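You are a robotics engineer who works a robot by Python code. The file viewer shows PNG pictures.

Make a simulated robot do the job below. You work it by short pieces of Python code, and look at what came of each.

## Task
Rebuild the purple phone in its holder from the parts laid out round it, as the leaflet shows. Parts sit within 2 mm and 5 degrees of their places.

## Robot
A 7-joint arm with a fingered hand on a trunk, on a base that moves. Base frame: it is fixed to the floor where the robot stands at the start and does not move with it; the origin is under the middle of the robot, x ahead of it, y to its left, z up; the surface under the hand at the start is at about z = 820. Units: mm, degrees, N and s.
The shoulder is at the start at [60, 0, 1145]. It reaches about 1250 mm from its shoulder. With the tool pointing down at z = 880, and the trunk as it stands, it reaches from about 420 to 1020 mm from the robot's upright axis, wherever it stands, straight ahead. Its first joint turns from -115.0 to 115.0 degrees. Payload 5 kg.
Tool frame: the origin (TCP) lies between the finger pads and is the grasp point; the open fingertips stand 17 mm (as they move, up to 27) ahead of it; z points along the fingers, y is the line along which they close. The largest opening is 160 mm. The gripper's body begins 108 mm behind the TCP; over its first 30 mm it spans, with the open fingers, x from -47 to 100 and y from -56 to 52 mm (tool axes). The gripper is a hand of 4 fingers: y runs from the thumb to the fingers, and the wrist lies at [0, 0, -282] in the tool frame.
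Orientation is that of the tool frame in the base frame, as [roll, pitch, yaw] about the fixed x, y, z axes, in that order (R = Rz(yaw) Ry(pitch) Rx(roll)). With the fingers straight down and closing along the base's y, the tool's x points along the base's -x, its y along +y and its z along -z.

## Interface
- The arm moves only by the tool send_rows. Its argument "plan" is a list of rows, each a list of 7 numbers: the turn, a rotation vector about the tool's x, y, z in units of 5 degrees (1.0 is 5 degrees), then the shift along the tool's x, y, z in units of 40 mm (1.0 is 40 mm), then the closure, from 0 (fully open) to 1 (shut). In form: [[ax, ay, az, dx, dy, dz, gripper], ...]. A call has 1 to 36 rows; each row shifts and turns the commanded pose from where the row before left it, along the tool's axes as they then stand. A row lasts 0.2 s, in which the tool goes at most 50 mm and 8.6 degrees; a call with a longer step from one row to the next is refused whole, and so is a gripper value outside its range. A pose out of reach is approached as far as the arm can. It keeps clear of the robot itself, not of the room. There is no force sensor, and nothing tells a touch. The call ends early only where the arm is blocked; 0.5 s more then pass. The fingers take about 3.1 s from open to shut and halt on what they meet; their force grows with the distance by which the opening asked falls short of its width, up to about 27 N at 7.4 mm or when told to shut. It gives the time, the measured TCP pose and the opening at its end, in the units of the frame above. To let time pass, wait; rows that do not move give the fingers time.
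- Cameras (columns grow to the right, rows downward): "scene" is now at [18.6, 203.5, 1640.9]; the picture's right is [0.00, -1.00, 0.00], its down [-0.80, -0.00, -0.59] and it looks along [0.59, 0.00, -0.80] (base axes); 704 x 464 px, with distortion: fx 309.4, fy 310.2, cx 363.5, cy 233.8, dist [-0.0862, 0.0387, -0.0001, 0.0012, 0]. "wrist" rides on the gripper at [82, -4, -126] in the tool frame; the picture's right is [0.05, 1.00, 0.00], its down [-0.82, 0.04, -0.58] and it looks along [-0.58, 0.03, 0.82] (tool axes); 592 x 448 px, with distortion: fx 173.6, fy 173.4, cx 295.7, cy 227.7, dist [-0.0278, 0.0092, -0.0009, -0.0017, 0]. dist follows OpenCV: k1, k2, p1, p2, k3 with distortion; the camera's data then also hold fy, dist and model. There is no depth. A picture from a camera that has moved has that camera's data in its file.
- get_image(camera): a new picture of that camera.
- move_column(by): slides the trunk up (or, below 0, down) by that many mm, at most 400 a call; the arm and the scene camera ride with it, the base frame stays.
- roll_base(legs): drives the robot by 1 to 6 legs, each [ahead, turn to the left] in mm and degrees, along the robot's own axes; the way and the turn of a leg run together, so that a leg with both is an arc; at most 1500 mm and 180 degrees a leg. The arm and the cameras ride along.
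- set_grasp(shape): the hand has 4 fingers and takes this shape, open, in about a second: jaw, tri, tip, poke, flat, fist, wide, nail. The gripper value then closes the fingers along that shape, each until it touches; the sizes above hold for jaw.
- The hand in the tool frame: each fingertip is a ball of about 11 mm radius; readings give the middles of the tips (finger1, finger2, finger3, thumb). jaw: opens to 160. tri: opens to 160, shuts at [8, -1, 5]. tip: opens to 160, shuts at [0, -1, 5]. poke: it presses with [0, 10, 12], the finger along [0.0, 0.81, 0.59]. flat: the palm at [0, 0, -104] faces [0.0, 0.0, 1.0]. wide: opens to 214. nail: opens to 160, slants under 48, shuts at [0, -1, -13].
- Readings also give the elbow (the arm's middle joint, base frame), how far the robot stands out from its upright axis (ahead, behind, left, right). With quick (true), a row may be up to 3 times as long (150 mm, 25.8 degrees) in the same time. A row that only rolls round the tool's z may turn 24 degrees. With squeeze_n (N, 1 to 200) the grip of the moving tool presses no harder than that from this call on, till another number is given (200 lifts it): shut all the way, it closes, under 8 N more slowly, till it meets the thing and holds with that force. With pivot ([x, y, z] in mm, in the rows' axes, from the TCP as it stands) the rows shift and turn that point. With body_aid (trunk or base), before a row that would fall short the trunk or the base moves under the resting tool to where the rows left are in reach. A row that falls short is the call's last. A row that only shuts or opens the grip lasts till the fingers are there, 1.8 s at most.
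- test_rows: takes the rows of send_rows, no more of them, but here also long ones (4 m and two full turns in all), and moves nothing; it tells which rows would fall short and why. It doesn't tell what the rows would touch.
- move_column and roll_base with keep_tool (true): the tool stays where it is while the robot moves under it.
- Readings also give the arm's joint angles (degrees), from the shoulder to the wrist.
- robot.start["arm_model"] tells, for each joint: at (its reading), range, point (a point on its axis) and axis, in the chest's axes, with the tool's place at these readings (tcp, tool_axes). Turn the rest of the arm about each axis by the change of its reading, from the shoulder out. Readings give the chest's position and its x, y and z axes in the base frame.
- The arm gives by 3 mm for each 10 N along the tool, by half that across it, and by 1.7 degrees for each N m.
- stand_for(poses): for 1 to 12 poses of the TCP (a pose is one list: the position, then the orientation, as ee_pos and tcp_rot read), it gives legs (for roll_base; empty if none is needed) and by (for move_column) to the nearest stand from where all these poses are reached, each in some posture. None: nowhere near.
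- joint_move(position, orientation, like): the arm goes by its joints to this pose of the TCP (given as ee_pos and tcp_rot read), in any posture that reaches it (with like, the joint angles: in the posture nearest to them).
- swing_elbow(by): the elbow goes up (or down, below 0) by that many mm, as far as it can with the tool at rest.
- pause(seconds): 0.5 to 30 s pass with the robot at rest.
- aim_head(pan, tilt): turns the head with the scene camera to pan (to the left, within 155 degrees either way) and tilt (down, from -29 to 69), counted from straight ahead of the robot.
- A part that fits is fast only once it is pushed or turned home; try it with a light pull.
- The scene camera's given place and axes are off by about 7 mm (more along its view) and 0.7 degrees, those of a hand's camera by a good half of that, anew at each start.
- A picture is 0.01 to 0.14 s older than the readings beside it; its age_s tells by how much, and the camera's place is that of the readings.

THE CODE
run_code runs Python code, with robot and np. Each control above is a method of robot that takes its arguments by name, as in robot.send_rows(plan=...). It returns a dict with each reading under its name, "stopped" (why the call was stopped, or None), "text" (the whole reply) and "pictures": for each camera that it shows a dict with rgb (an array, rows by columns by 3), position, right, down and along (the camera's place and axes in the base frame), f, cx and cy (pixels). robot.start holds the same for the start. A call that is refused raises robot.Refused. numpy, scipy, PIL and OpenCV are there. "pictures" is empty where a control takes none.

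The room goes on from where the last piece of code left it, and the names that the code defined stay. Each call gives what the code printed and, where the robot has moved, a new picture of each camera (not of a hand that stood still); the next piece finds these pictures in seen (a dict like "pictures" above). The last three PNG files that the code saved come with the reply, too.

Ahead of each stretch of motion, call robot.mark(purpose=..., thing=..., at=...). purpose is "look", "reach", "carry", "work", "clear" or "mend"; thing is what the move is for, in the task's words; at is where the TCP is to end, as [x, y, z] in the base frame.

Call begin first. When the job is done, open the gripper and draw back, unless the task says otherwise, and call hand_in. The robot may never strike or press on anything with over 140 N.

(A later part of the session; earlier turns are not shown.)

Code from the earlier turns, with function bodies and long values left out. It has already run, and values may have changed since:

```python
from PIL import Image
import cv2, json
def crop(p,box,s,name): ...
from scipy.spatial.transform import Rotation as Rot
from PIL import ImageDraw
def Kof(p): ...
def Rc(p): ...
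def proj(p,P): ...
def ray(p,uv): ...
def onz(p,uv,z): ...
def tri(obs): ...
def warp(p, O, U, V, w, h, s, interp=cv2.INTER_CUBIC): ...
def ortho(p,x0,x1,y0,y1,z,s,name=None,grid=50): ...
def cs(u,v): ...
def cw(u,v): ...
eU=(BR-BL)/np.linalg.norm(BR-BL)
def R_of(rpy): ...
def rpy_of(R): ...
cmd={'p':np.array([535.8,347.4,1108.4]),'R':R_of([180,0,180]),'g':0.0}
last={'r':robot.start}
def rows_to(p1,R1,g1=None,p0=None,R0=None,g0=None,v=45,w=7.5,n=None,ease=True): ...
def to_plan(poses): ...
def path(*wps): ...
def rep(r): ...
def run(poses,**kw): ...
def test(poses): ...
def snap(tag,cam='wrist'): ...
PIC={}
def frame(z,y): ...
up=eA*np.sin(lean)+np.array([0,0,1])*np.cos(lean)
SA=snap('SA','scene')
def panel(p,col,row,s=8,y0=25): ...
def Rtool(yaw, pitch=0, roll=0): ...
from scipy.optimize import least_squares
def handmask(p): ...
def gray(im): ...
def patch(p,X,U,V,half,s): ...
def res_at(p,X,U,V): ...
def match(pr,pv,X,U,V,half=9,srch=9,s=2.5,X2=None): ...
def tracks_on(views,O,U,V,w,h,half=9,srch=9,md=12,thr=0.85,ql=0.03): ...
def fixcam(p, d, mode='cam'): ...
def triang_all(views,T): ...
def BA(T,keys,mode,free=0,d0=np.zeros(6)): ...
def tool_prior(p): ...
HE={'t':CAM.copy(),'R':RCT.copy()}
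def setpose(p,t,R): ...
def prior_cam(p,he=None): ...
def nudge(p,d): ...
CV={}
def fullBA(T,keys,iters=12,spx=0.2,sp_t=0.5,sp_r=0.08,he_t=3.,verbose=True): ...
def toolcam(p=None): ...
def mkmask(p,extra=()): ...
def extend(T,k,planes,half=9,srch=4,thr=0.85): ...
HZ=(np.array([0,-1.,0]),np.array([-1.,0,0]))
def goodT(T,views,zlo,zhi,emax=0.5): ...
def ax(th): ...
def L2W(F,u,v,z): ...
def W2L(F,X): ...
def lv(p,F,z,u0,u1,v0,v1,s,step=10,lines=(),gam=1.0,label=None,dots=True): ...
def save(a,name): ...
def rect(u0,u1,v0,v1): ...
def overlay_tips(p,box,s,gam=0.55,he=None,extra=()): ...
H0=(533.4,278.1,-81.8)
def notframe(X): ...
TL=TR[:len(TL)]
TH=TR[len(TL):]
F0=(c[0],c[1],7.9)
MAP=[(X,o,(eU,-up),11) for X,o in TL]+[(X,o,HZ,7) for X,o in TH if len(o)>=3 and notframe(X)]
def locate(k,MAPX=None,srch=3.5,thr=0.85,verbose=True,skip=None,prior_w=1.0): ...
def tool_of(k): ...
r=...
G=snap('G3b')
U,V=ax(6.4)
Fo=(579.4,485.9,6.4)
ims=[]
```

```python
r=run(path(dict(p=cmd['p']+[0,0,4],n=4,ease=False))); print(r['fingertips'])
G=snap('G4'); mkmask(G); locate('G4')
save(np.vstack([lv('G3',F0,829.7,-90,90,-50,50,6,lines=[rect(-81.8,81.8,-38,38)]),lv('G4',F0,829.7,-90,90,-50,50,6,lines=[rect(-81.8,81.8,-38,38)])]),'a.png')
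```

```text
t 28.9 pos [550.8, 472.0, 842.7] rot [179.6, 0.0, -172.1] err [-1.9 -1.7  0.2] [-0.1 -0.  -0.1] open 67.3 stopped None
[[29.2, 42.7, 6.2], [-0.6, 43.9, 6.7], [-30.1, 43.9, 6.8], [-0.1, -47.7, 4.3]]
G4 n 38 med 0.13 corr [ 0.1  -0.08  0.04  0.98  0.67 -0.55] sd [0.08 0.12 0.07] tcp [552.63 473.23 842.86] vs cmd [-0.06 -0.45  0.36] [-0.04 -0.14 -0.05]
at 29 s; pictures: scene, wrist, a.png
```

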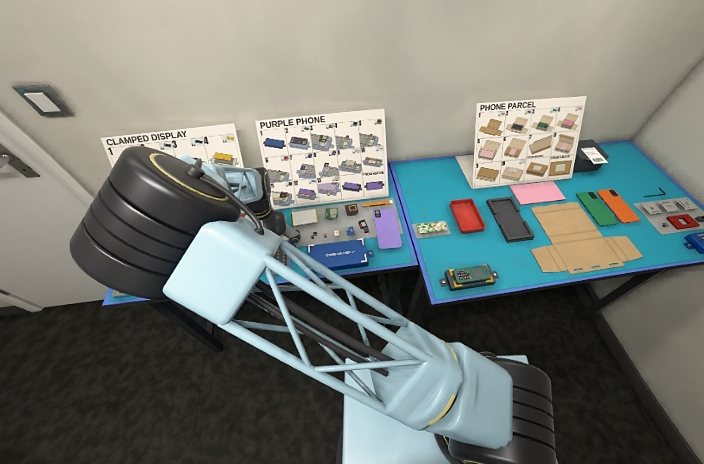

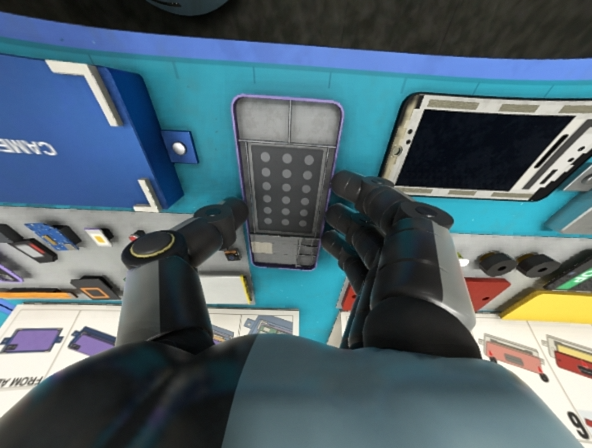

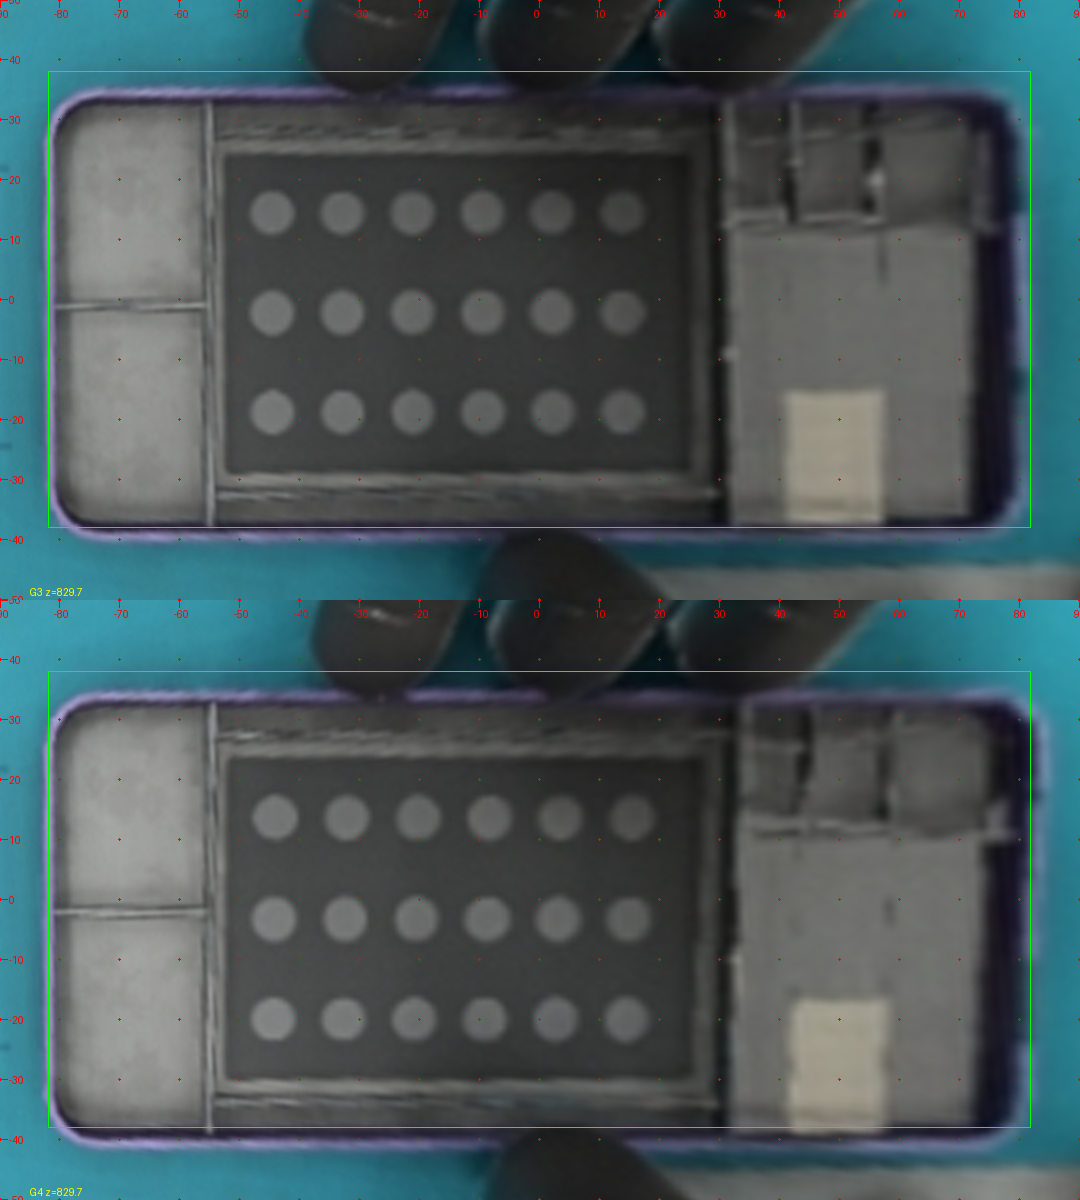

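```python
def obj_track(kref,k,pts,U,V,R0=np.eye(3),t0=np.zeros(3),half=7,srch=4,c=None,thr=0.8,s=3,iters=3,prior=None):
    # pts: world points of the thing in view kref; returns motion X->R(X-c)+c+t in view k
    pts=np.array(pts,float); c=pts.mean(0) if c is None else np.array(c,float); R,t=R0,np.array(t0,float); cv=CV[k]
    for it in range(iters):
        # express camera k in the thing's reference pose
        vc=setpose(cv,R.T@(cv['position']-c-t)+c,R.T@Rc(cv).T); vc['mask']=np.full((448,592),255,np.uint8)
        rf=dict(CV[kref],mask=vc['mask']); Xs,us=[],[]
        for X in pts:
            m=match(rf,vc,X,U,V,half,srch if it==0 else 2,s)
            if m is not None and m[1]>thr: Xs.append(X); us.append(m[0])
        Xs=np.array(Xs); us=np.array(us)
        def f(d):
            e=(proj(cv,(Xs-c)@Rot.from_rotvec(np.radians(d[:3])).as_matrix().T+c+d[3:])-us).ravel()/0.15
            return e if prior is None else np.r_[e,(d-prior[0])/prior[1]]
        sol=least_squares(f,np.r_[np.degrees(Rot.from_matrix(R).as_rotvec()),t],loss='soft_l1'); R=Rot.from_rotvec(np.radians(sol.x[:3])).as_matrix(); t=sol.x[3:]
    sd=np.sqrt(np.diag(np.linalg.inv(sol.jac.T@sol.jac)))
    print(k,'n',len(Xs),'rms',np.round(np.std(sol.fun)*.15,2),'rot',np.round(sol.x[:3],2),'t',np.round(t,2),'sd',np.round(sd,2)); return R,t,c
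def blob_dots(k,F,z):
    s=6; a=gray(warp(CV[k],L2W(F,-52,28,z),ax(F[2])[0],-ax(F[2])[1],82,58,s)); b=cv2.GaussianBlur(a,(0,0),3)-cv2.GaussianBlur(a,(0,0),25)
    n,lab,stt,cen=cv2.connectedComponentsWithStats((b>6).astype(np.uint8))
    return np.array([(-52+(c[0]+.5)/s,28-(c[1]+.5)/s) for c,q in zip(cen[1:],stt[1:]) if 900<q[4]<2400 and abs(q[2]-q[3])<10])
d=blob_dots('G3',F0,823); print(np.round(d,1))
Uf,Vf=ax(F0[2])
pts=[L2W(F0,u,v,823) for u,v in d]+[L2W(F0,48,-16,825.5),L2W(F0,61,-16,825.5),L2W(F0,-78,31,829),L2W(F0,-78,-36,829),L2W(F0,-55,-1,826)]
R,t,c=obj_track('G3','G4',pts,Uf,-Vf,c=L2W(F0,0,-2.3,823))
for u,v in [(-82,35),(82,35),(-82,-40),(82,-40),(0,35),(0,-40)]:
    X=L2W(F0,u,v,821); print(u,v,np.round(R@(X-c)+c+t-X,2))
```

```text
[[ -6.1  15.2]
 [-42.9  15.1]
 [-30.6  15.1]
 [-18.4  15.1]
 [  6.1  15.1]
 [ 18.5  15.2]
 [  6.1  -2.2]
 [-42.9  -2.3]
 [-30.6  -2.3]
 [-18.4  -2.2]
 [ -6.   -2.2]
 [ 18.4  -2.2]
 [-42.8 -19.7]
 [-30.6 -19.7]
 [-18.3 -19.7]
 [ -6.  -19.7]
 [  6.2 -19.6]
 [ 18.5 -19.7]]
G4 n 23 rms 0.05 rot [ 2.63  0.31 -0.14] t [ 0.04 -1.17  1.66] sd [0.31 0.13 0.05 0.05 0.03 0.12]
-82 35 [ 0.09 -0.9   3.32]
82 35 [ 0.15 -1.31  3.45]
-82 -40 [-0.1  -0.84 -0.14]
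82 -40 [-0.05 -1.25 -0.01]
0 35 [ 0.12 -1.1   3.38]
0 -40 [-0.07 -1.05 -0.08]
at 29 s; pictures: none, as the robot has not moved
```

```python
r=robot.pause(seconds=1.5); last['r']=r; rep(r); print(r['fingertips'])
G=snap('G5'); mkmask(G); locate('G5')
R,t,c=obj_track('G3','G5',pts,Uf,-Vf,c=L2W(F0,0,-2.3,823))
for u,v in [(-82,35),(82,35),(-82,-40),(82,-40),(0,35),(0,-40)]:
    X=L2W(F0,u,v,821); print(u,v,np.round(R@(X-c)+c+t-X,2))
save(overlay_tips(G,(170,160,420,290),6,gam=0.5),'a.png')
a=(255*(SA['rgb']/255.)**0.6).astype(np.uint8)
save(lv('G5',F0,821,-170,-50,-110,110,5),'b.png')
```

```text
t 30.4 pos [552.4, 473.2, 843.0] rot [179.6, 0.0, -172.1] err [-0.3 -0.5  0.5] [-0.1 -0.  -0.1] open 61.8 stopped None
[[30.1, 41.6, 6.1], [0.2, 40.3, 5.8], [-31.0, 39.6, 6.3], [-0.5, -43.5, 4.7]]
G5 n 38 med 0.12 corr [ 0.05 -0.07  0.04  0.47 -0.16  0.54] sd [0.08 0.12 0.07] tcp [552.7  473.36 843.9 ] vs cmd [ 0.02 -0.32  1.4 ] [-0.03 -0.14 -0.07]
G5 n 23 rms 0.08 rot [-0.   -0.02 -0.31] t [-0.02 -0.44 -0.05] sd [0.33 0.15 0.05 0.05 0.04 0.12]
-82 35 [ 0.12  0.02 -0.08]
82 35 [ 0.24 -0.84 -0.02]
-82 -40 [-0.28 -0.03 -0.07]
82 -40 [-0.16 -0.9  -0.02]
0 35 [ 0.18 -0.41 -0.05]
0 -40 [-0.22 -0.46 -0.05]
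at 30 s; pictures: scene, wrist, a.png, b.png
```

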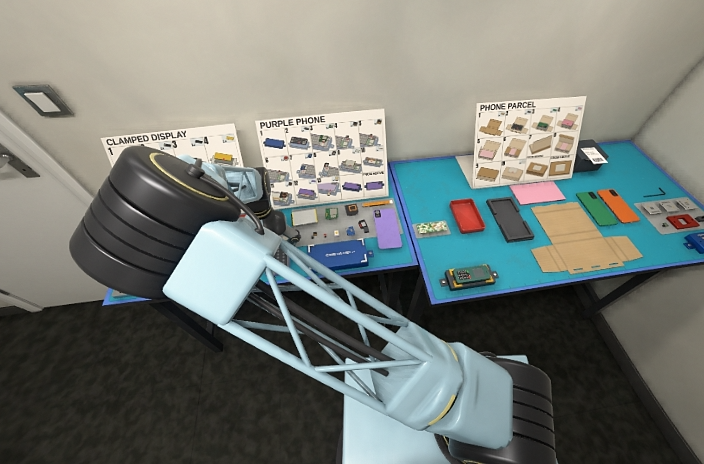

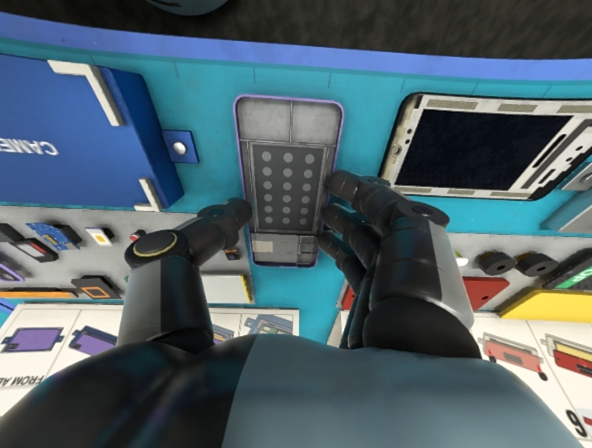

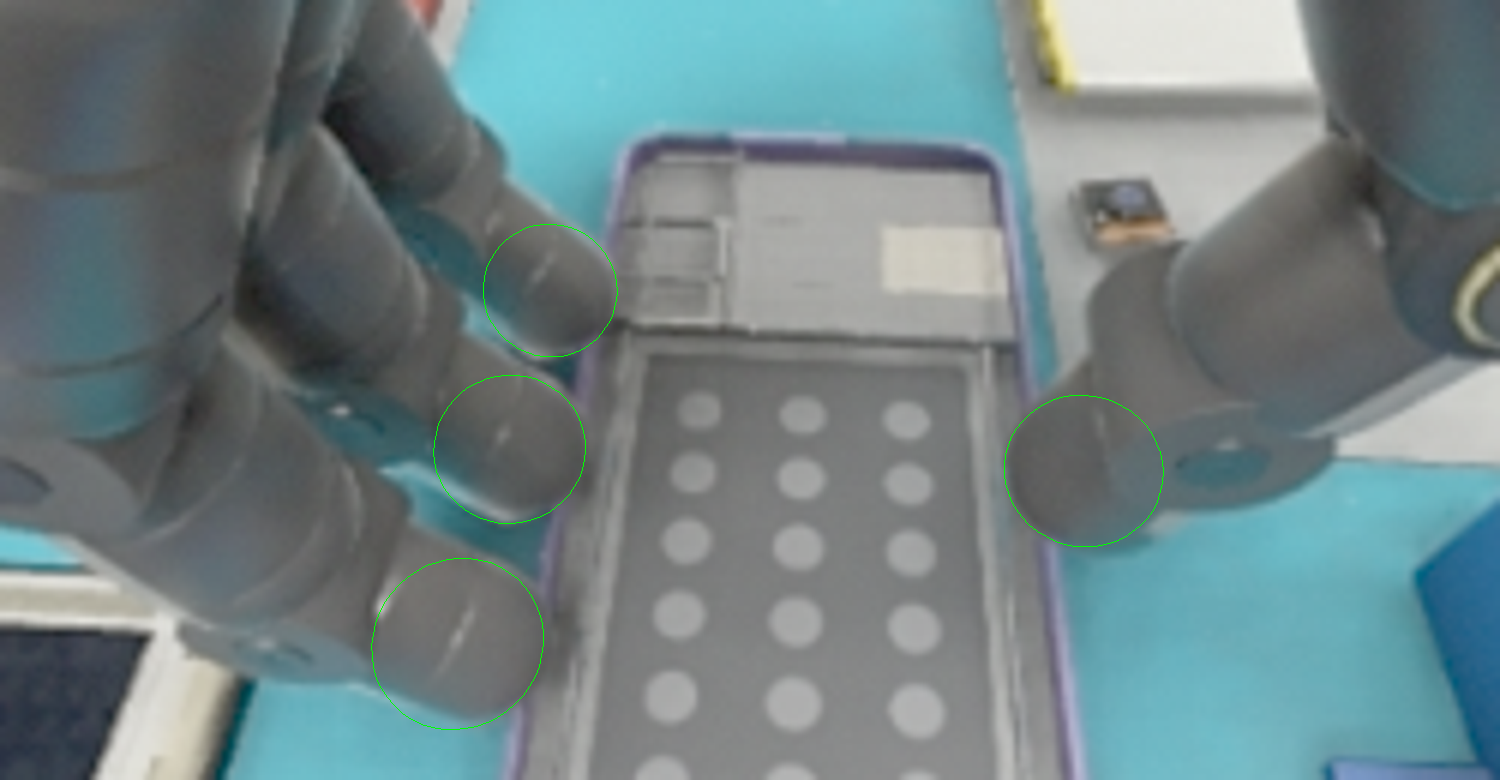

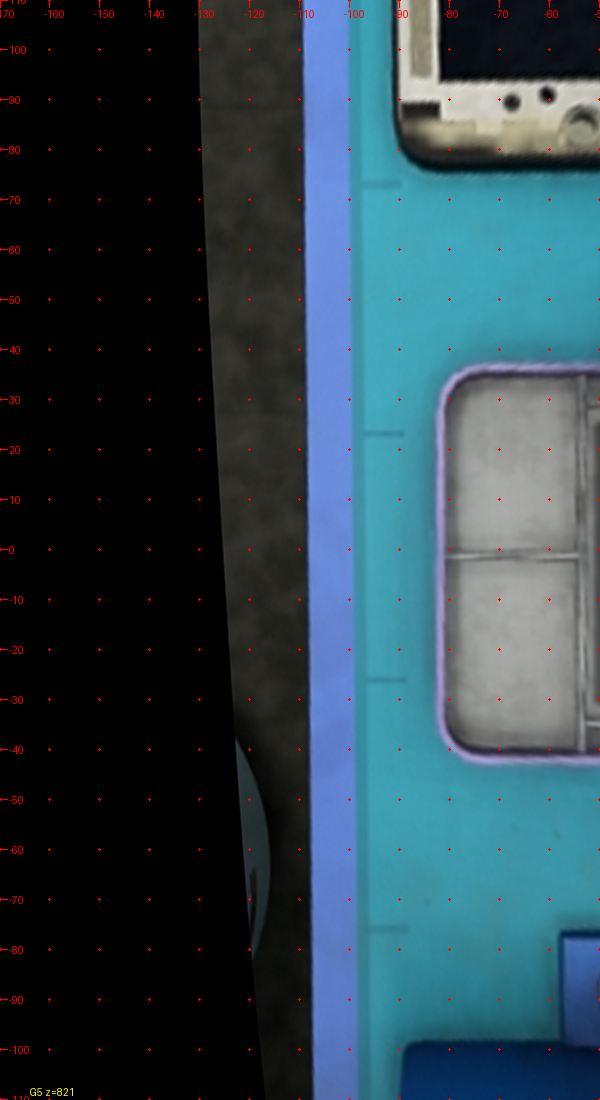

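```python
c=L2W(F0,0.3,-2.7,0); F0=(c[0],c[1],7.6)
tp=cmd['p'].copy(); tp[2]=839.0
Uf,Vf=ax(8.2)
goal=tp-Uf*90
robot.mark(purpose='mend',thing='phone frame',at=[float(x) for x in goal])
P=path(dict(p=cmd['p']+[0,0,-0.5],g=0.52,n=2),dict(p=tp,n=1),dict(g=1.0,n=1))
r=run(P,squeeze_n=6); print(r['fingertips'])
if 68<r['opening']<74:
    r=run(path(dict(p=goal,n=5))); print(r['fingertips'])
    G=snap('G6'); mkmask(G); locate('G6')
    save(lv('G6',F0,829.5,-190,10,-60,60,6),'a.png')
```

```text
t 33.0 pos [552.7, 472.6, 840.6] rot [179.6, 0.0, -172.1] err [ 0.  -1.1  1.6] [-0.1 -0.  -0.1] open 70.6 stopped None
[[30.5, 44.7, 6.3], [0.8, 44.8, 5.9], [-30.2, 44.2, 5.9], [-0.1, -48.5, 3.2]]
t 34.5 pos [464.4, 460.5, 840.3] rot [179.7, 0.3, -172.1] err [ 0.8 -0.3  1.3] [-0.2 -0.3 -0.1] open 69.5 stopped None
[[30.5, 44.7, 6.3], [0.8, 44.8, 5.9], [-30.0, 45.3, 6.2], [0.7, -48.2, 4.1]]
G6 n 15 med 0.23 corr [ 0.08  0.04 -0.06  0.02  0.38 -0.11] sd [0.2  0.36 0.17] tcp [464.48 460.7  840.03] vs cmd [ 0.87 -0.14  1.03] [-0.02 -0.23 -0.13]
at 35 s; pictures: scene, wrist, a.png
```

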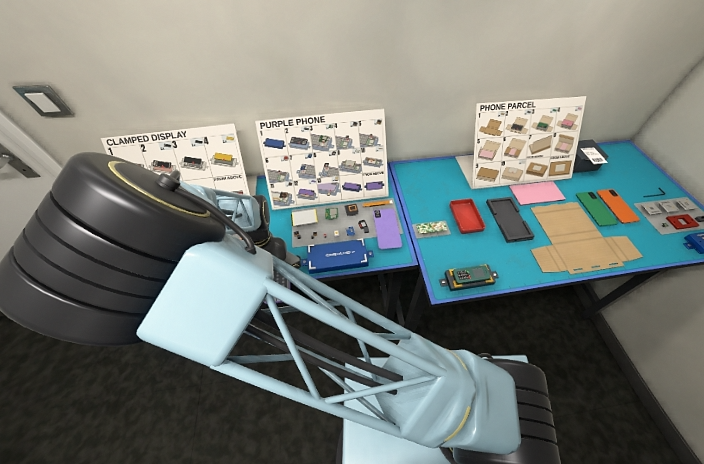

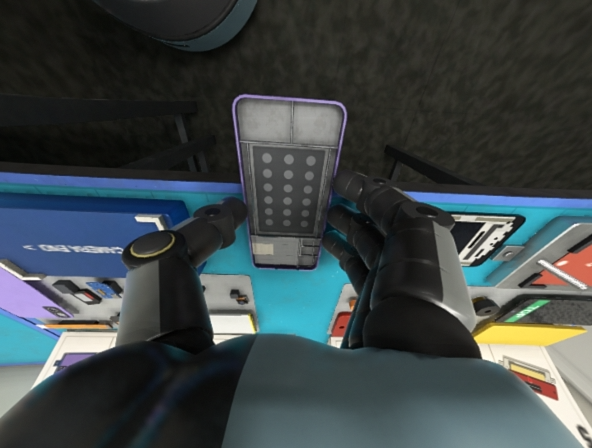

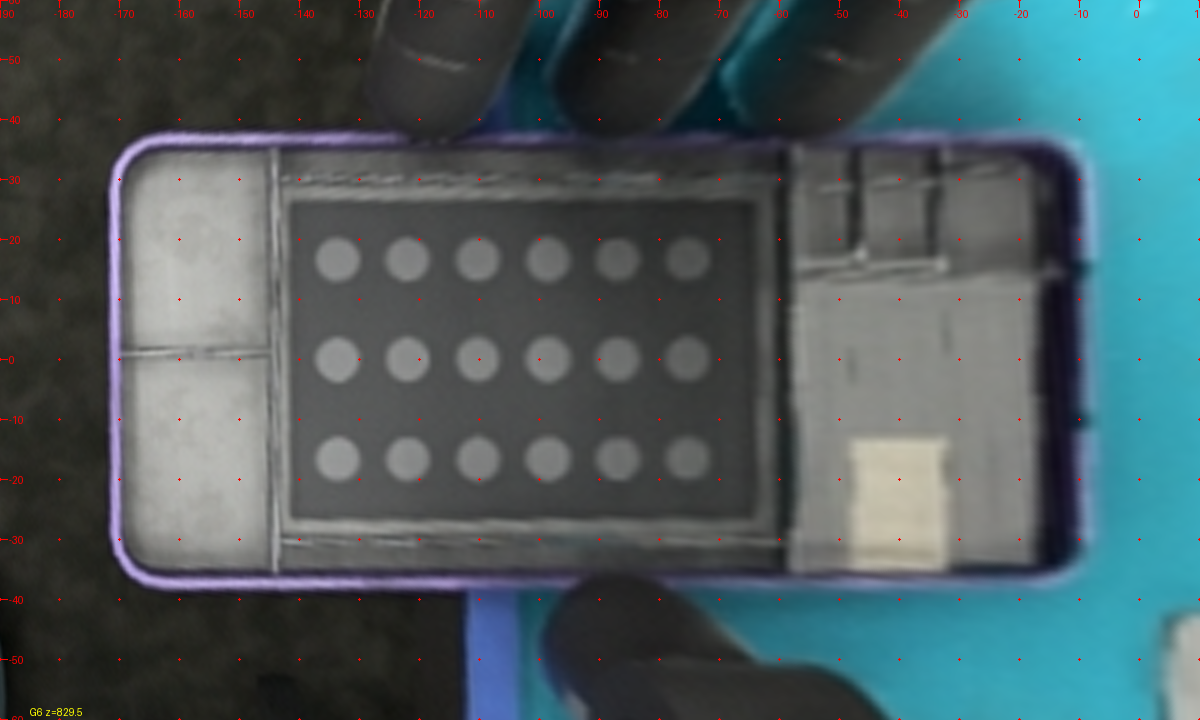

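```python
Fe=F0  # frame of the table edge: edge at u=-108.3
c=L2W(F0,-89.3,0.1,0); F0=(c[0],c[1],7.6)
tp=L2W(F0,-32,1.0,852)
robot.mark(purpose='mend',thing='phone frame',at=[float(x) for x in tp])
r=run([(cmd['p'],cmd['R'],0.46)]+[(cmd['p']+[-5,-0.5,7],cmd['R'],0.44),(tp+[10,1.3,0],Rtool(7.6),0.42),(tp,Rtool(7.6),0.40)])
r=robot.set_grasp(shape='tri'); last['r']=r; cmd['g']=0; rep(r); print(r['fingertips'])
G=snap('G7'); mkmask(G); locate('G7')
```

```text
t 36.8 pos [433.2, 454.9, 851.7] rot [180.0, 0.1, -172.1] err [ 0.1 -0.3 -0.3] [ 0.  -0.1  0.3] open 94.3 stopped None
t 37.7 pos [433.4, 454.6, 851.4] rot [179.9, 0.1, -172.7] err [ 0.3 -0.6 -0.6] [ 0.1 -0.1 -0.3] open 158.4 stopped None
[[30.2, 88.1, 7.3], [-0.1, 88.2, 8.0], [-30.0, 121.3, -12.1], [0.0, -90.4, 6.2]]
G7 n 7 med 0.28 corr [ 0.08 -0.01 -0.08  0.5   0.11  0.17] sd [0.38 0.46 0.34] tcp [433.53 455.08 851.32] vs cmd [ 0.43 -0.13 -0.68] [ 0.14 -0.03 -0.3 ]
at 38 s; pictures: scene, wrist
```

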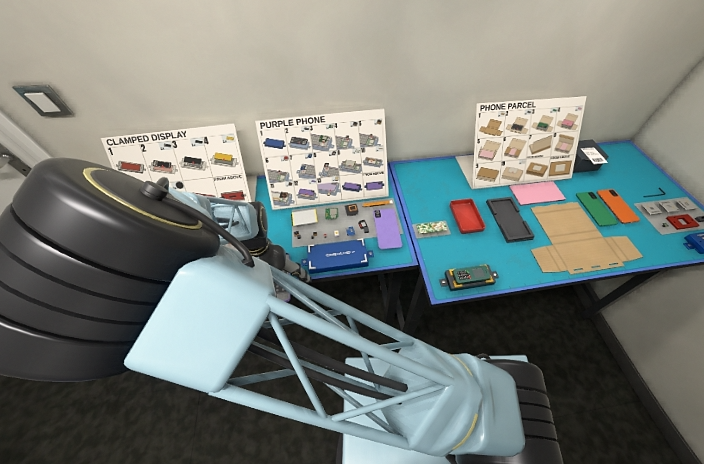

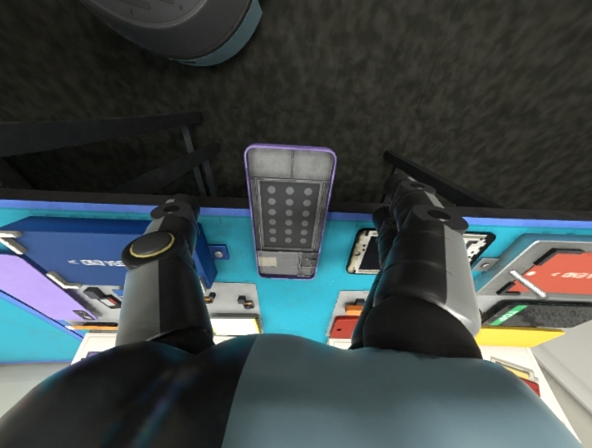

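```python
save(lv('G7',F0,829.5,-100,100,-60,60,6,lines=[rect(-81.8,81.8,-38,38)]),'b.png')
Rg=Rtool(7.6,-3,1.0)
tp=L2W(F0,-32.5,0.6,833.2)
robot.mark(purpose='mend',thing='phone frame',at=[float(x) for x in tp])
r=run([(cmd['p']+[0,0,-0.5*i],cmd['R'],0.44) for i in (1,2,3,4,5)]+[(tp+[0,0,10],Rg,0.44),(tp+[0,0,4],Rg,0.44),(tp,Rg,0.44)],squeeze_n=15); print(r['fingertips'])
G=snap('G8'); mkmask(G); locate('G8')
save(lv('G8',F0,829.5,-100,100,-70,70,7,lines=[rect(-81.8,81.8,-38,38)]),'a.png')
```

```text
t 41.3 pos [431.9, 452.6, 833.8] rot [179.1, -2.8, -172.5] err [-0.8 -2.1  0.6] [-0.1 -0.2 -0.1] open 90.7 stopped None
[[29.5, 54.9, 6.4], [0.2, 55.5, 5.8], [-30.2, 124.4, -15.5], [0.5, -58.0, 4.5]]
G8 n 9 med 0.22 corr [ 0.02 -0.04 -0.03  0.86  0.73 -1.26] sd [0.25 0.38 0.24] tcp [432.88 453.79 832.61] vs cmd [ 0.22 -0.95 -0.59] [-0.09 -0.21 -0.21]
at 41 s; pictures: scene, wrist, b.png, a.png
```

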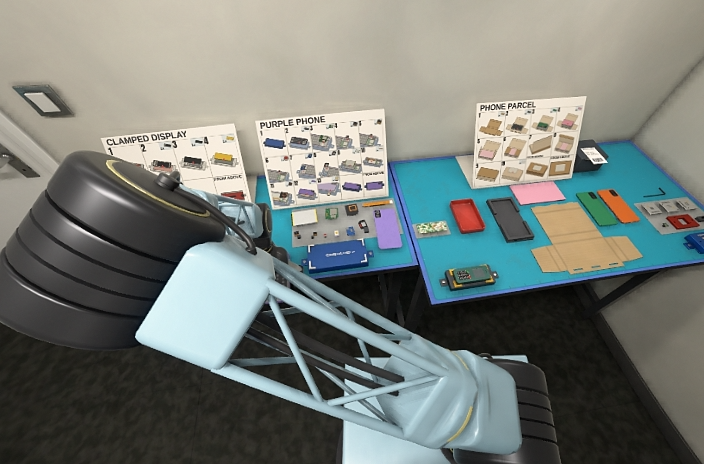

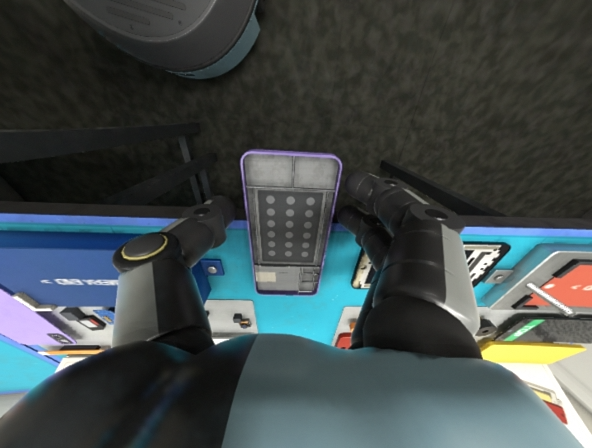

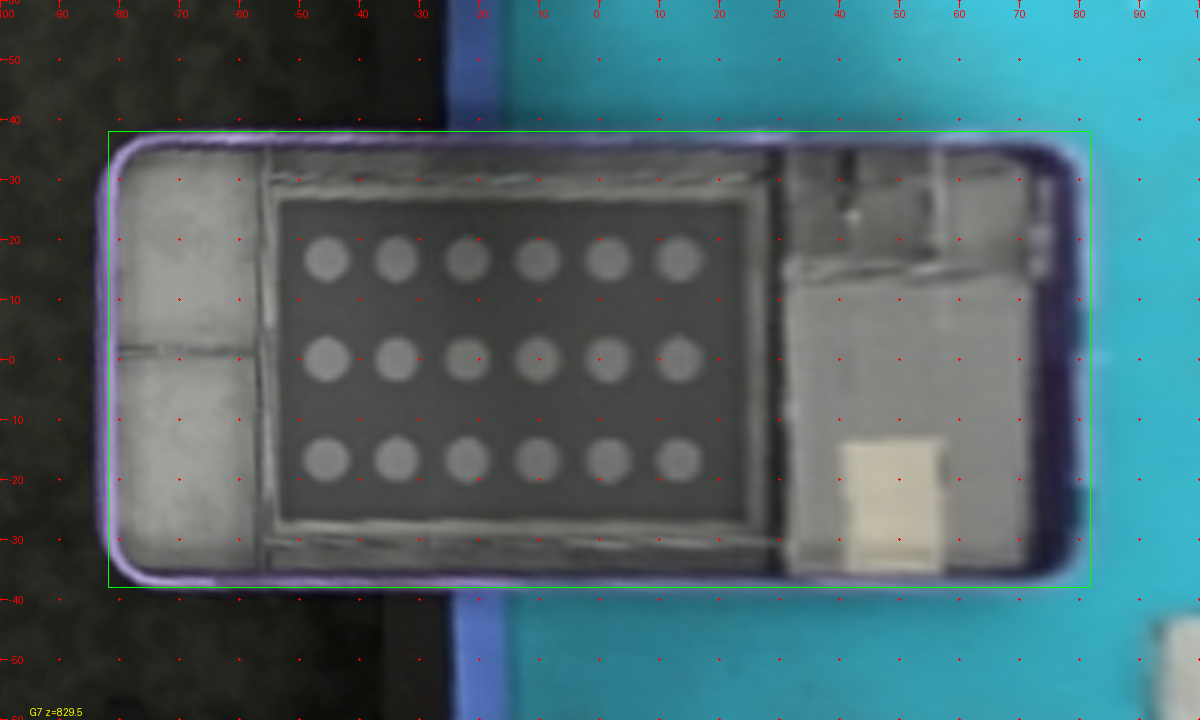

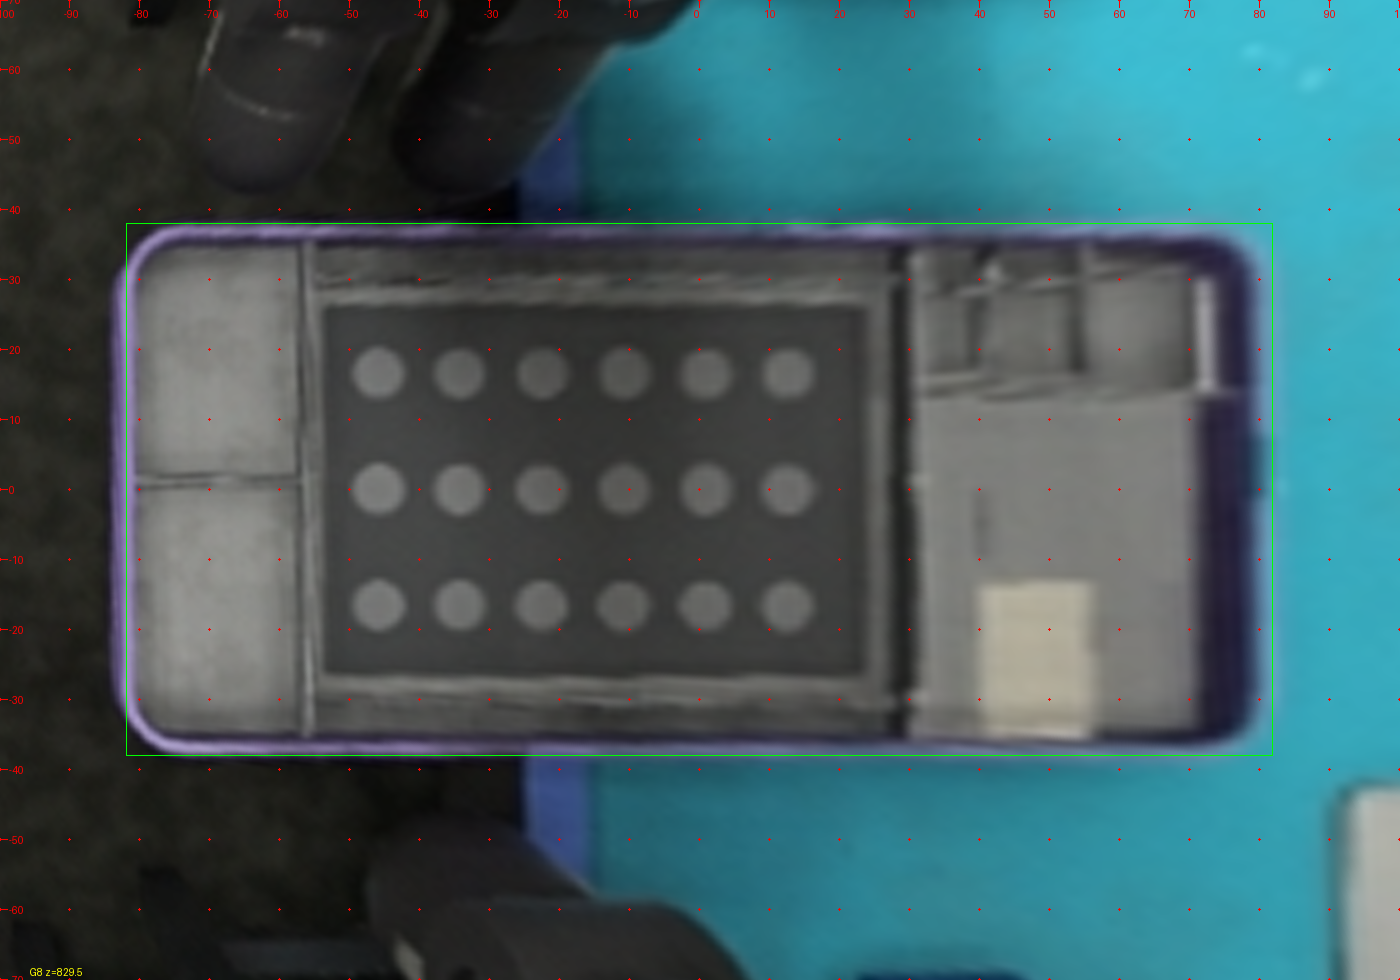

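```python
Uf,Vf=ax(7.6)
r=run([(cmd['p']+Vf*1.6,cmd['R'],0.49),(cmd['p']+Vf*1.6,cmd['R'],1.0)],squeeze_n=14); print(r['fingertips'])
G=snap('G9'); mkmask(G); locate('G9')
robot.mark(purpose='carry',thing='phone frame',at=[533.4,310,860])
r=run(path(dict(p=cmd['p']+[0,0,6],n=2))); print(r['fingertips'])
G=snap('G10'); mkmask(G); locate('G10')
DOTS=[(-43.2+12.27*i,v) for i in range(6) for v in (-17.4,0,17.4)]
print(np.round(blob_dots('G8',F0,823),1))
pts=[L2W(F0,u-1,v,823) for u,v in DOTS]+[L2W(F0,47,-13.5,825.5),L2W(F0,60,-13.5,825.5),L2W(F0,-79,34,829),L2W(F0,-79,-34,829),L2W(F0,-56,1,826)]
for k in ('G9','G10'):
    R,t,c=obj_track('G8',k,pts,Uf,-Vf,c=L2W(F0,0,0,823),srch=6)
    print([np.round((R@(X-c)+c+t-X)[2],1) for X in [L2W(F0,u,v,821) for u,v in [(-82,38),(-82,-38),(82,38),(82,-38)]]])
```

```text
t 43.0 pos [432.4, 455.4, 831.2] rot [179.2, -2.8, -172.6] err [-0.  -0.9 -2. ] [-0.2 -0.2 -0.2] open 70.1 stopped None
[[29.4, 43.6, 5.6], [0.3, 44.8, 5.7], [-29.5, 113.8, -6.6], [1.2, -49.3, 4.6]]
G9 n 9 med 0.21 corr [ 0.03 -0.15 -0.12  0.27  0.14  0.15] sd [0.3  0.36 0.3 ] tcp [432.78 455.77 832.58] vs cmd [ 0.33 -0.55 -0.62] [-0.09 -0.3  -0.28]
t 43.9 pos [432.5, 454.2, 839.3] rot [179.1, -2.9, -172.5] err [ 0.1 -2.1  0.1] [-0.1 -0.1 -0.1] open 69.8 stopped None
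[[29.4, 43.6, 5.6], [0.3, 44.8, 5.7], [-30.3, 97.4, 4.0], [1.2, -49.3, 4.6]]
G10 n 8 med 0.23 corr [ 0.19  0.   -0.02  0.09  0.53 -0.17] sd [0.31 0.46 0.38] tcp [432.78 455.86 839.13] vs cmd [ 0.33 -0.47 -0.07] [ 0.09 -0.05 -0.12]
[[-43.   17.5]
 [-30.8  17.4]
 [ -6.2  17.5]
 [  6.1  17.4]
 [ 18.4  17.4]
 [-18.5  17.4]
 [-43.    0.2]
 [-30.9   0. ]
 [ -6.2   0.1]
 [  6.1   0. ]
 [ 18.4   0. ]
 [-18.6   0. ]
 [-43.  -17.2]
 [-30.8 -17.2]
 [-18.6 -17.3]
 [ 18.3 -17.4]
 [ -6.3 -17.4]
 [  6.  -17.3]]
G9 n 23 rms 0.12 rot [-0.37 -0.04  1.41] t [ 0.12 -0.18  0.49] sd [0.28 0.15 0.06 0.1  0.04 0.16]
[np.float64(0.3), np.float64(0.8), np.float64(0.2), np.float64(0.7)]
G10 n 23 rms 0.08 rot [-0.75  1.56  1.67] t [-0.1  -0.05  5.81] sd [0.27 0.15 0.06 0.1  0.04 0.16]
[np.float64(7.8), np.float64(8.5), np.float64(3.1), np.float64(3.8)]
at 44 s; pictures: scene, wrist
```

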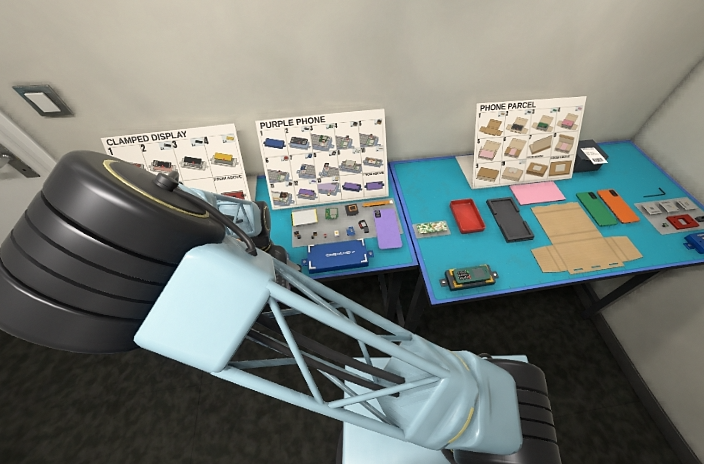

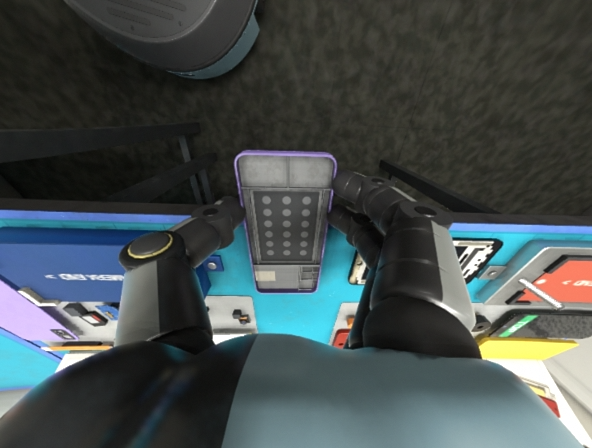

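```python
r=robot.pause(seconds=0.5); last['r']=r; rep(r); print(r['fingertips'])
G=snap('G11'); mkmask(G); locate('G11')
R,t,c=obj_track('G8','G11',pts,Uf,-Vf,R0=R,t0=t,c=L2W(F0,0,0,823),srch=6)
print([np.round((R@(X-c)+c+t-X)[2],1) for X in [L2W(F0,u,v,821) for u,v in [(-82,38),(-82,-38),(82,38),(82,-38)]]])
```

```text
t 44.4 pos [432.4, 454.2, 839.4] rot [179.1, -2.9, -172.5] err [-0.  -2.1  0.2] [-0.1 -0.1 -0.1] open 69.8 stopped None
[[29.4, 43.6, 5.6], [0.3, 44.8, 5.7], [-30.3, 97.4, 4.0], [1.2, -49.3, 4.6]]
G11 n 8 med 0.28 corr [ 0.18  0.01 -0.02  0.06  0.63 -0.18] sd [0.32 0.47 0.39] tcp [432.63 455.96 839.16] vs cmd [ 0.19 -0.37 -0.04] [ 0.08 -0.04 -0.12]
G11 n 23 rms 0.08 rot [-0.72  1.56  1.68] t [-0.24  0.05  5.82] sd [0.27 0.15 0.06 0.1  0.04 0.15]
[np.float64(7.9), np.float64(8.5), np.float64(3.1), np.float64(3.8)]
at 44 s; pictures: scene, wrist
```

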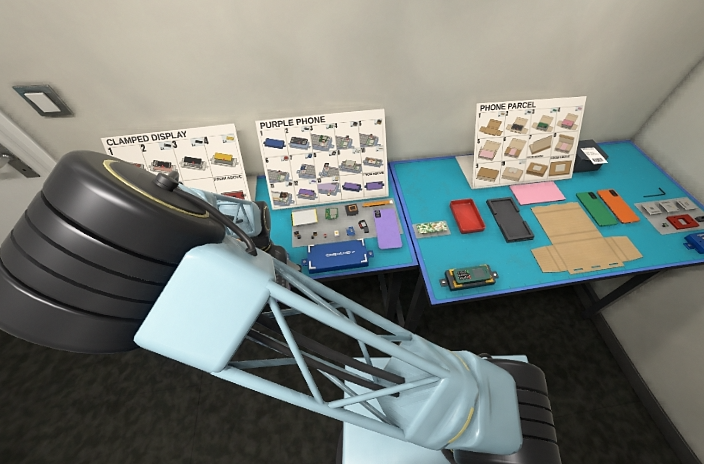

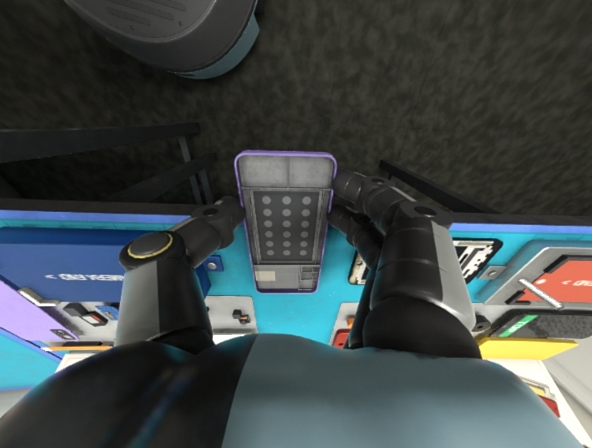

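```python
def fit_dots(k,F,z=823.):
    d=blob_dots(k,F,z); G_=np.array(DOTS); i=[np.argmin(np.linalg.norm(G_-q,axis=1)) for q in d]; g=G_[i]
    f=lambda x:(g@np.array([[np.cos(x[2]),np.sin(x[2])],[-np.sin(x[2]),np.cos(x[2])]])*x[3]+x[:2]-d).ravel()
    s=least_squares(f,[0,0,0,1],loss='soft_l1',f_scale=.2); c=L2W(F,s.x[0],s.x[1],0)
    print(k,len(d),np.round(s.x,4),np.round(np.std(s.fun),2)); return (c[0],c[1],F[2]+np.degrees(s.x[2]))
FP={'E':(579.4,485.9,6.4),'D':(579.4,485.9,6.4),'F1':(551.4,473.2,7.9),'F3':(551.4,473.2,7.9),'G3':(552.7+.3,472.8-2.3,7.9),'G7':F0,'G8':F0}
for k in FP: FP[k]=fit_dots(k,FP[k])
FP['C']=FP['D']
save(np.vstack([np.hstack([lv(k,FP[k],829.3,-88,-60,-42,42,9,step=5) for k in ('E','F1','F3','G3','G8')])]),'a.png')
save(np.vstack([np.hstack([lv(k,FP[k],829.3,60,88,-42,42,9,step=5) for k in ('E','F1','F3','C','D','G8')])]),'b.png')
```

```text
E 18 [0.8587 0.2401 0.002  0.9997] 0.05
D 18 [0.7865 0.1744 0.0016 1.0012] 0.03
F1 18 [ 1.4589 -0.1395  0.003   0.9987] 0.05
F3 18 [ 1.5594 -0.1919  0.0024  0.9995] 0.04
G3 18 [0.4383 0.0881 0.0017 0.9999] 0.04
G7 18 [ 0.5143 -0.082  -0.0016  1.0007] 0.06
G8 18 [ 0.159   0.041  -0.0017  1.    ] 0.05
at 44 s; pictures: a.png, b.png
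```

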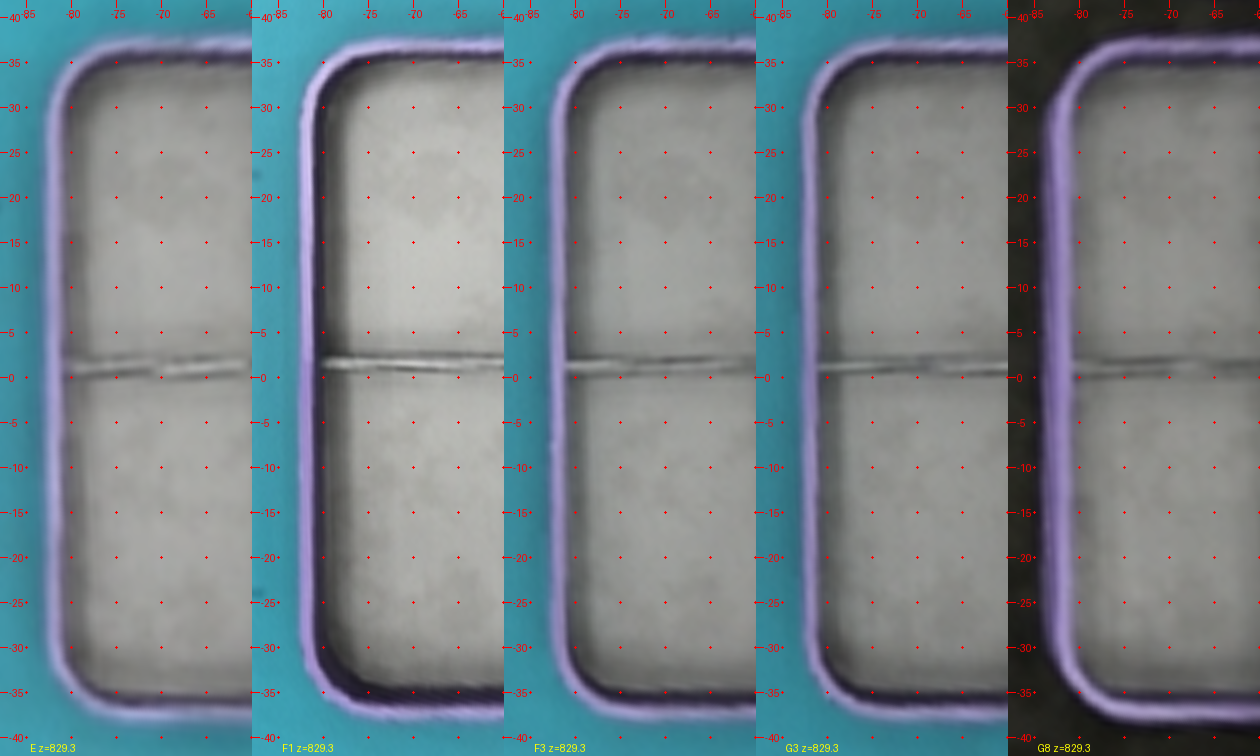

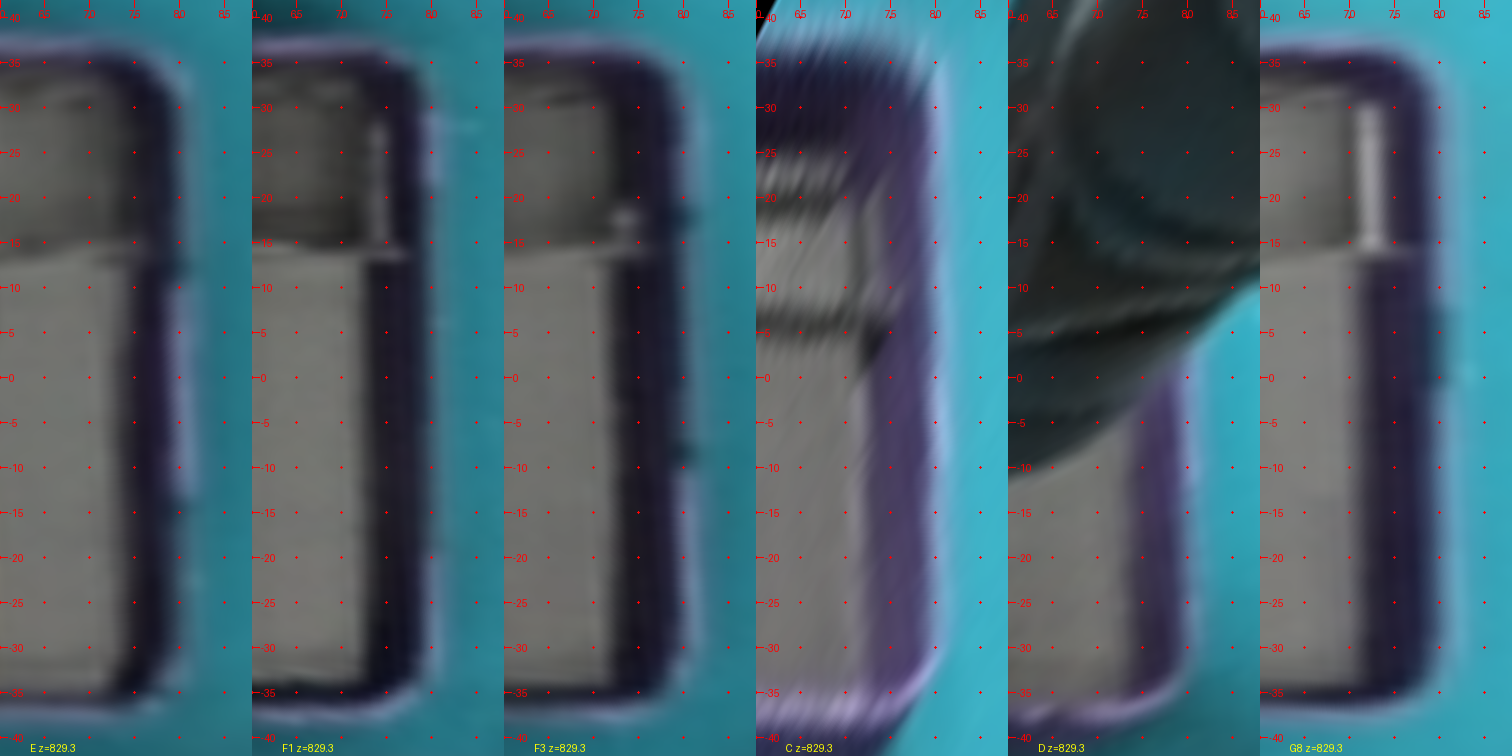

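```python
DOTS=[(-42.35+12.27*i,v) for i in range(6) for v in (-17.4,0,17.4)]
for k in FP: c_=L2W(FP[k],-0.85,0,0); FP[k]=(c_[0],c_[1],FP[k][2])
def Tm(R,t): T=np.eye(4); T[:3,:3]=R; T[:3,3]=t; return T
def TF(F,z): return Tm(Rot.from_euler('z',F[2],degrees=True).as_matrix(),[F[0],F[1],z])
def Ttool(k): t,R=tool_of(k); return Tm(R,t)
def Tmove(R,t,c): return Tm(R,c+t-R@c)
inv=np.linalg.inv
def show(T,name=''): print(name,np.round(T[:3,3],2),np.round(Rot.from_matrix(T[:3,:3]).as_euler('xyz',degrees=True),2))
Tfr=Tmove(R,t,c)@TF(FP['G8'],821); show(Tfr,'frame'); T_tf=inv(Ttool('G11'))@Tfr; show(T_tf,'in tool')
Tg=TF(H0,858.5)@inv(T_tf); show(Tg,'goal')
P=path(dict(p=cmd['p']+[8,0,25],n=2),dict(p=Tg[:3,3]+[0,0,12],R=Tg[:3,:3],w=7),dict(p=Tg[:3,3],n=2))
test(P)
```

```text
frame [463.97 458.4  826.84] [-0.49  1.65  9.17]
in tool [-31.98  -1.86  10.65] [178.35   1.27 178.29]
goal [531.35 309.8  869.93] [178.39  -1.31  96.53]
every row is in reach
fingertips at the last pose, as now bent (base frame): [[571.0, 344.0, 866.0], [576.0, 315.0, 865.0], [632.0, 291.0, 868.0], [482.0, 304.0, 865.0]]
at 44 s; pictures: scene, wrist
```

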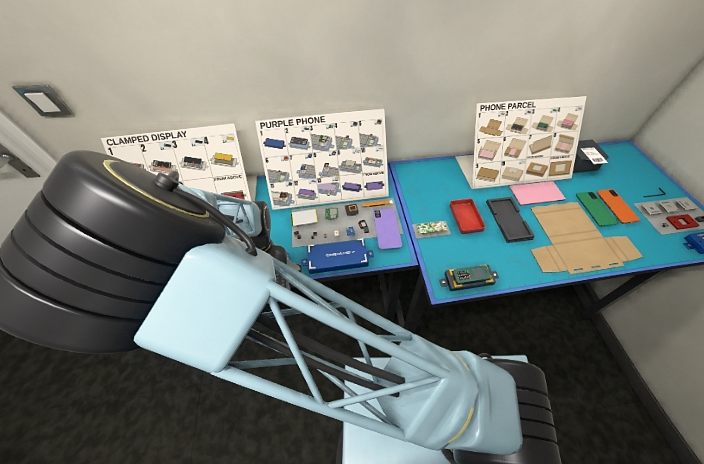

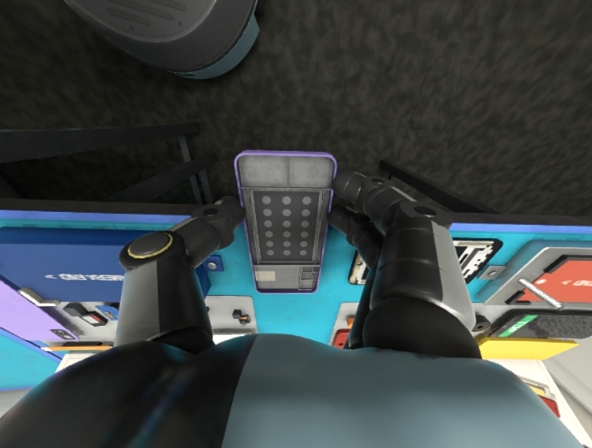

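```python
P=path(dict(p=cmd['p']+[25,2,38],n=3),dict(p=Tg[:3,3]+[0,0,12],R=Tg[:3,:3],w=7),dict(p=Tg[:3,3],n=2))
robot.mark(purpose='carry',thing='phone frame',at=[float(Tg[0,3]),float(Tg[1,3]),857.])
r=run(P); print(r['text'])
G=snap('H1'); mkmask(G,extra=[[(T_tf@np.array([u,v,z,1]))[:3] for u in (-85,85) for v in (-41,41) for z in (0,8)]]); locate('H1')
save(lv('H1',H0,850.4,-110,100,-60,60,7),'a.png')
```

```text
t 49.1 pos [530.5, 309.6, 869.4] rot [178.6, -1.4, 96.3] err [-0.8 -0.2 -0.5] [ 0.1  0.2 -0.2] open 69.8 stopped None
t: 49.1
ee_pos: [530.5, 309.6, 869.4]
tcp_rot: [178.6, -1.4, 96.3]
opening: 69.8
shape: tri
fingertips: [[29.4, 43.6, 5.6], [0.3, 44.8, 5.7], [-30.3, 97.4, 4.0], [1.2, -49.3, 4.6]]
joint angles: [-79.7, 52.1, -60.6, 120.4, -113.2, -49.1, 151.2]
elbow: [170.1, 394.0, 1434.3]
joints allow a turn about the tool's z of: [20.0, -360.0]
trunk travel left (down, up): [-500.0, 490.0]
robot x, y, heading: [-4.6, -0.4, -0.1]
stands out: [646.0, 310.0, 486.0, 350.0]
chest position: [0.0, 0.5, 1145.3]
chest axes: [[1.0, 0.0, 0.0], [0.0, 1.0, -0.0003], [0.0, 0.0003, 1.0]]
head pan, tilt: [0.0, 53.5]
H1 n 31 med 0.12 corr [ 0.1  -0.03 -0.08  0.14 -0.84  1.05] sd [0.14 0.2  0.35] tcp [532.34 309.54 870.31] vs cmd [ 0.99 -0.26  0.38] [ 0.25  0.09 -0.25]
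at 49 s; pictures: scene, wrist, a.png
```

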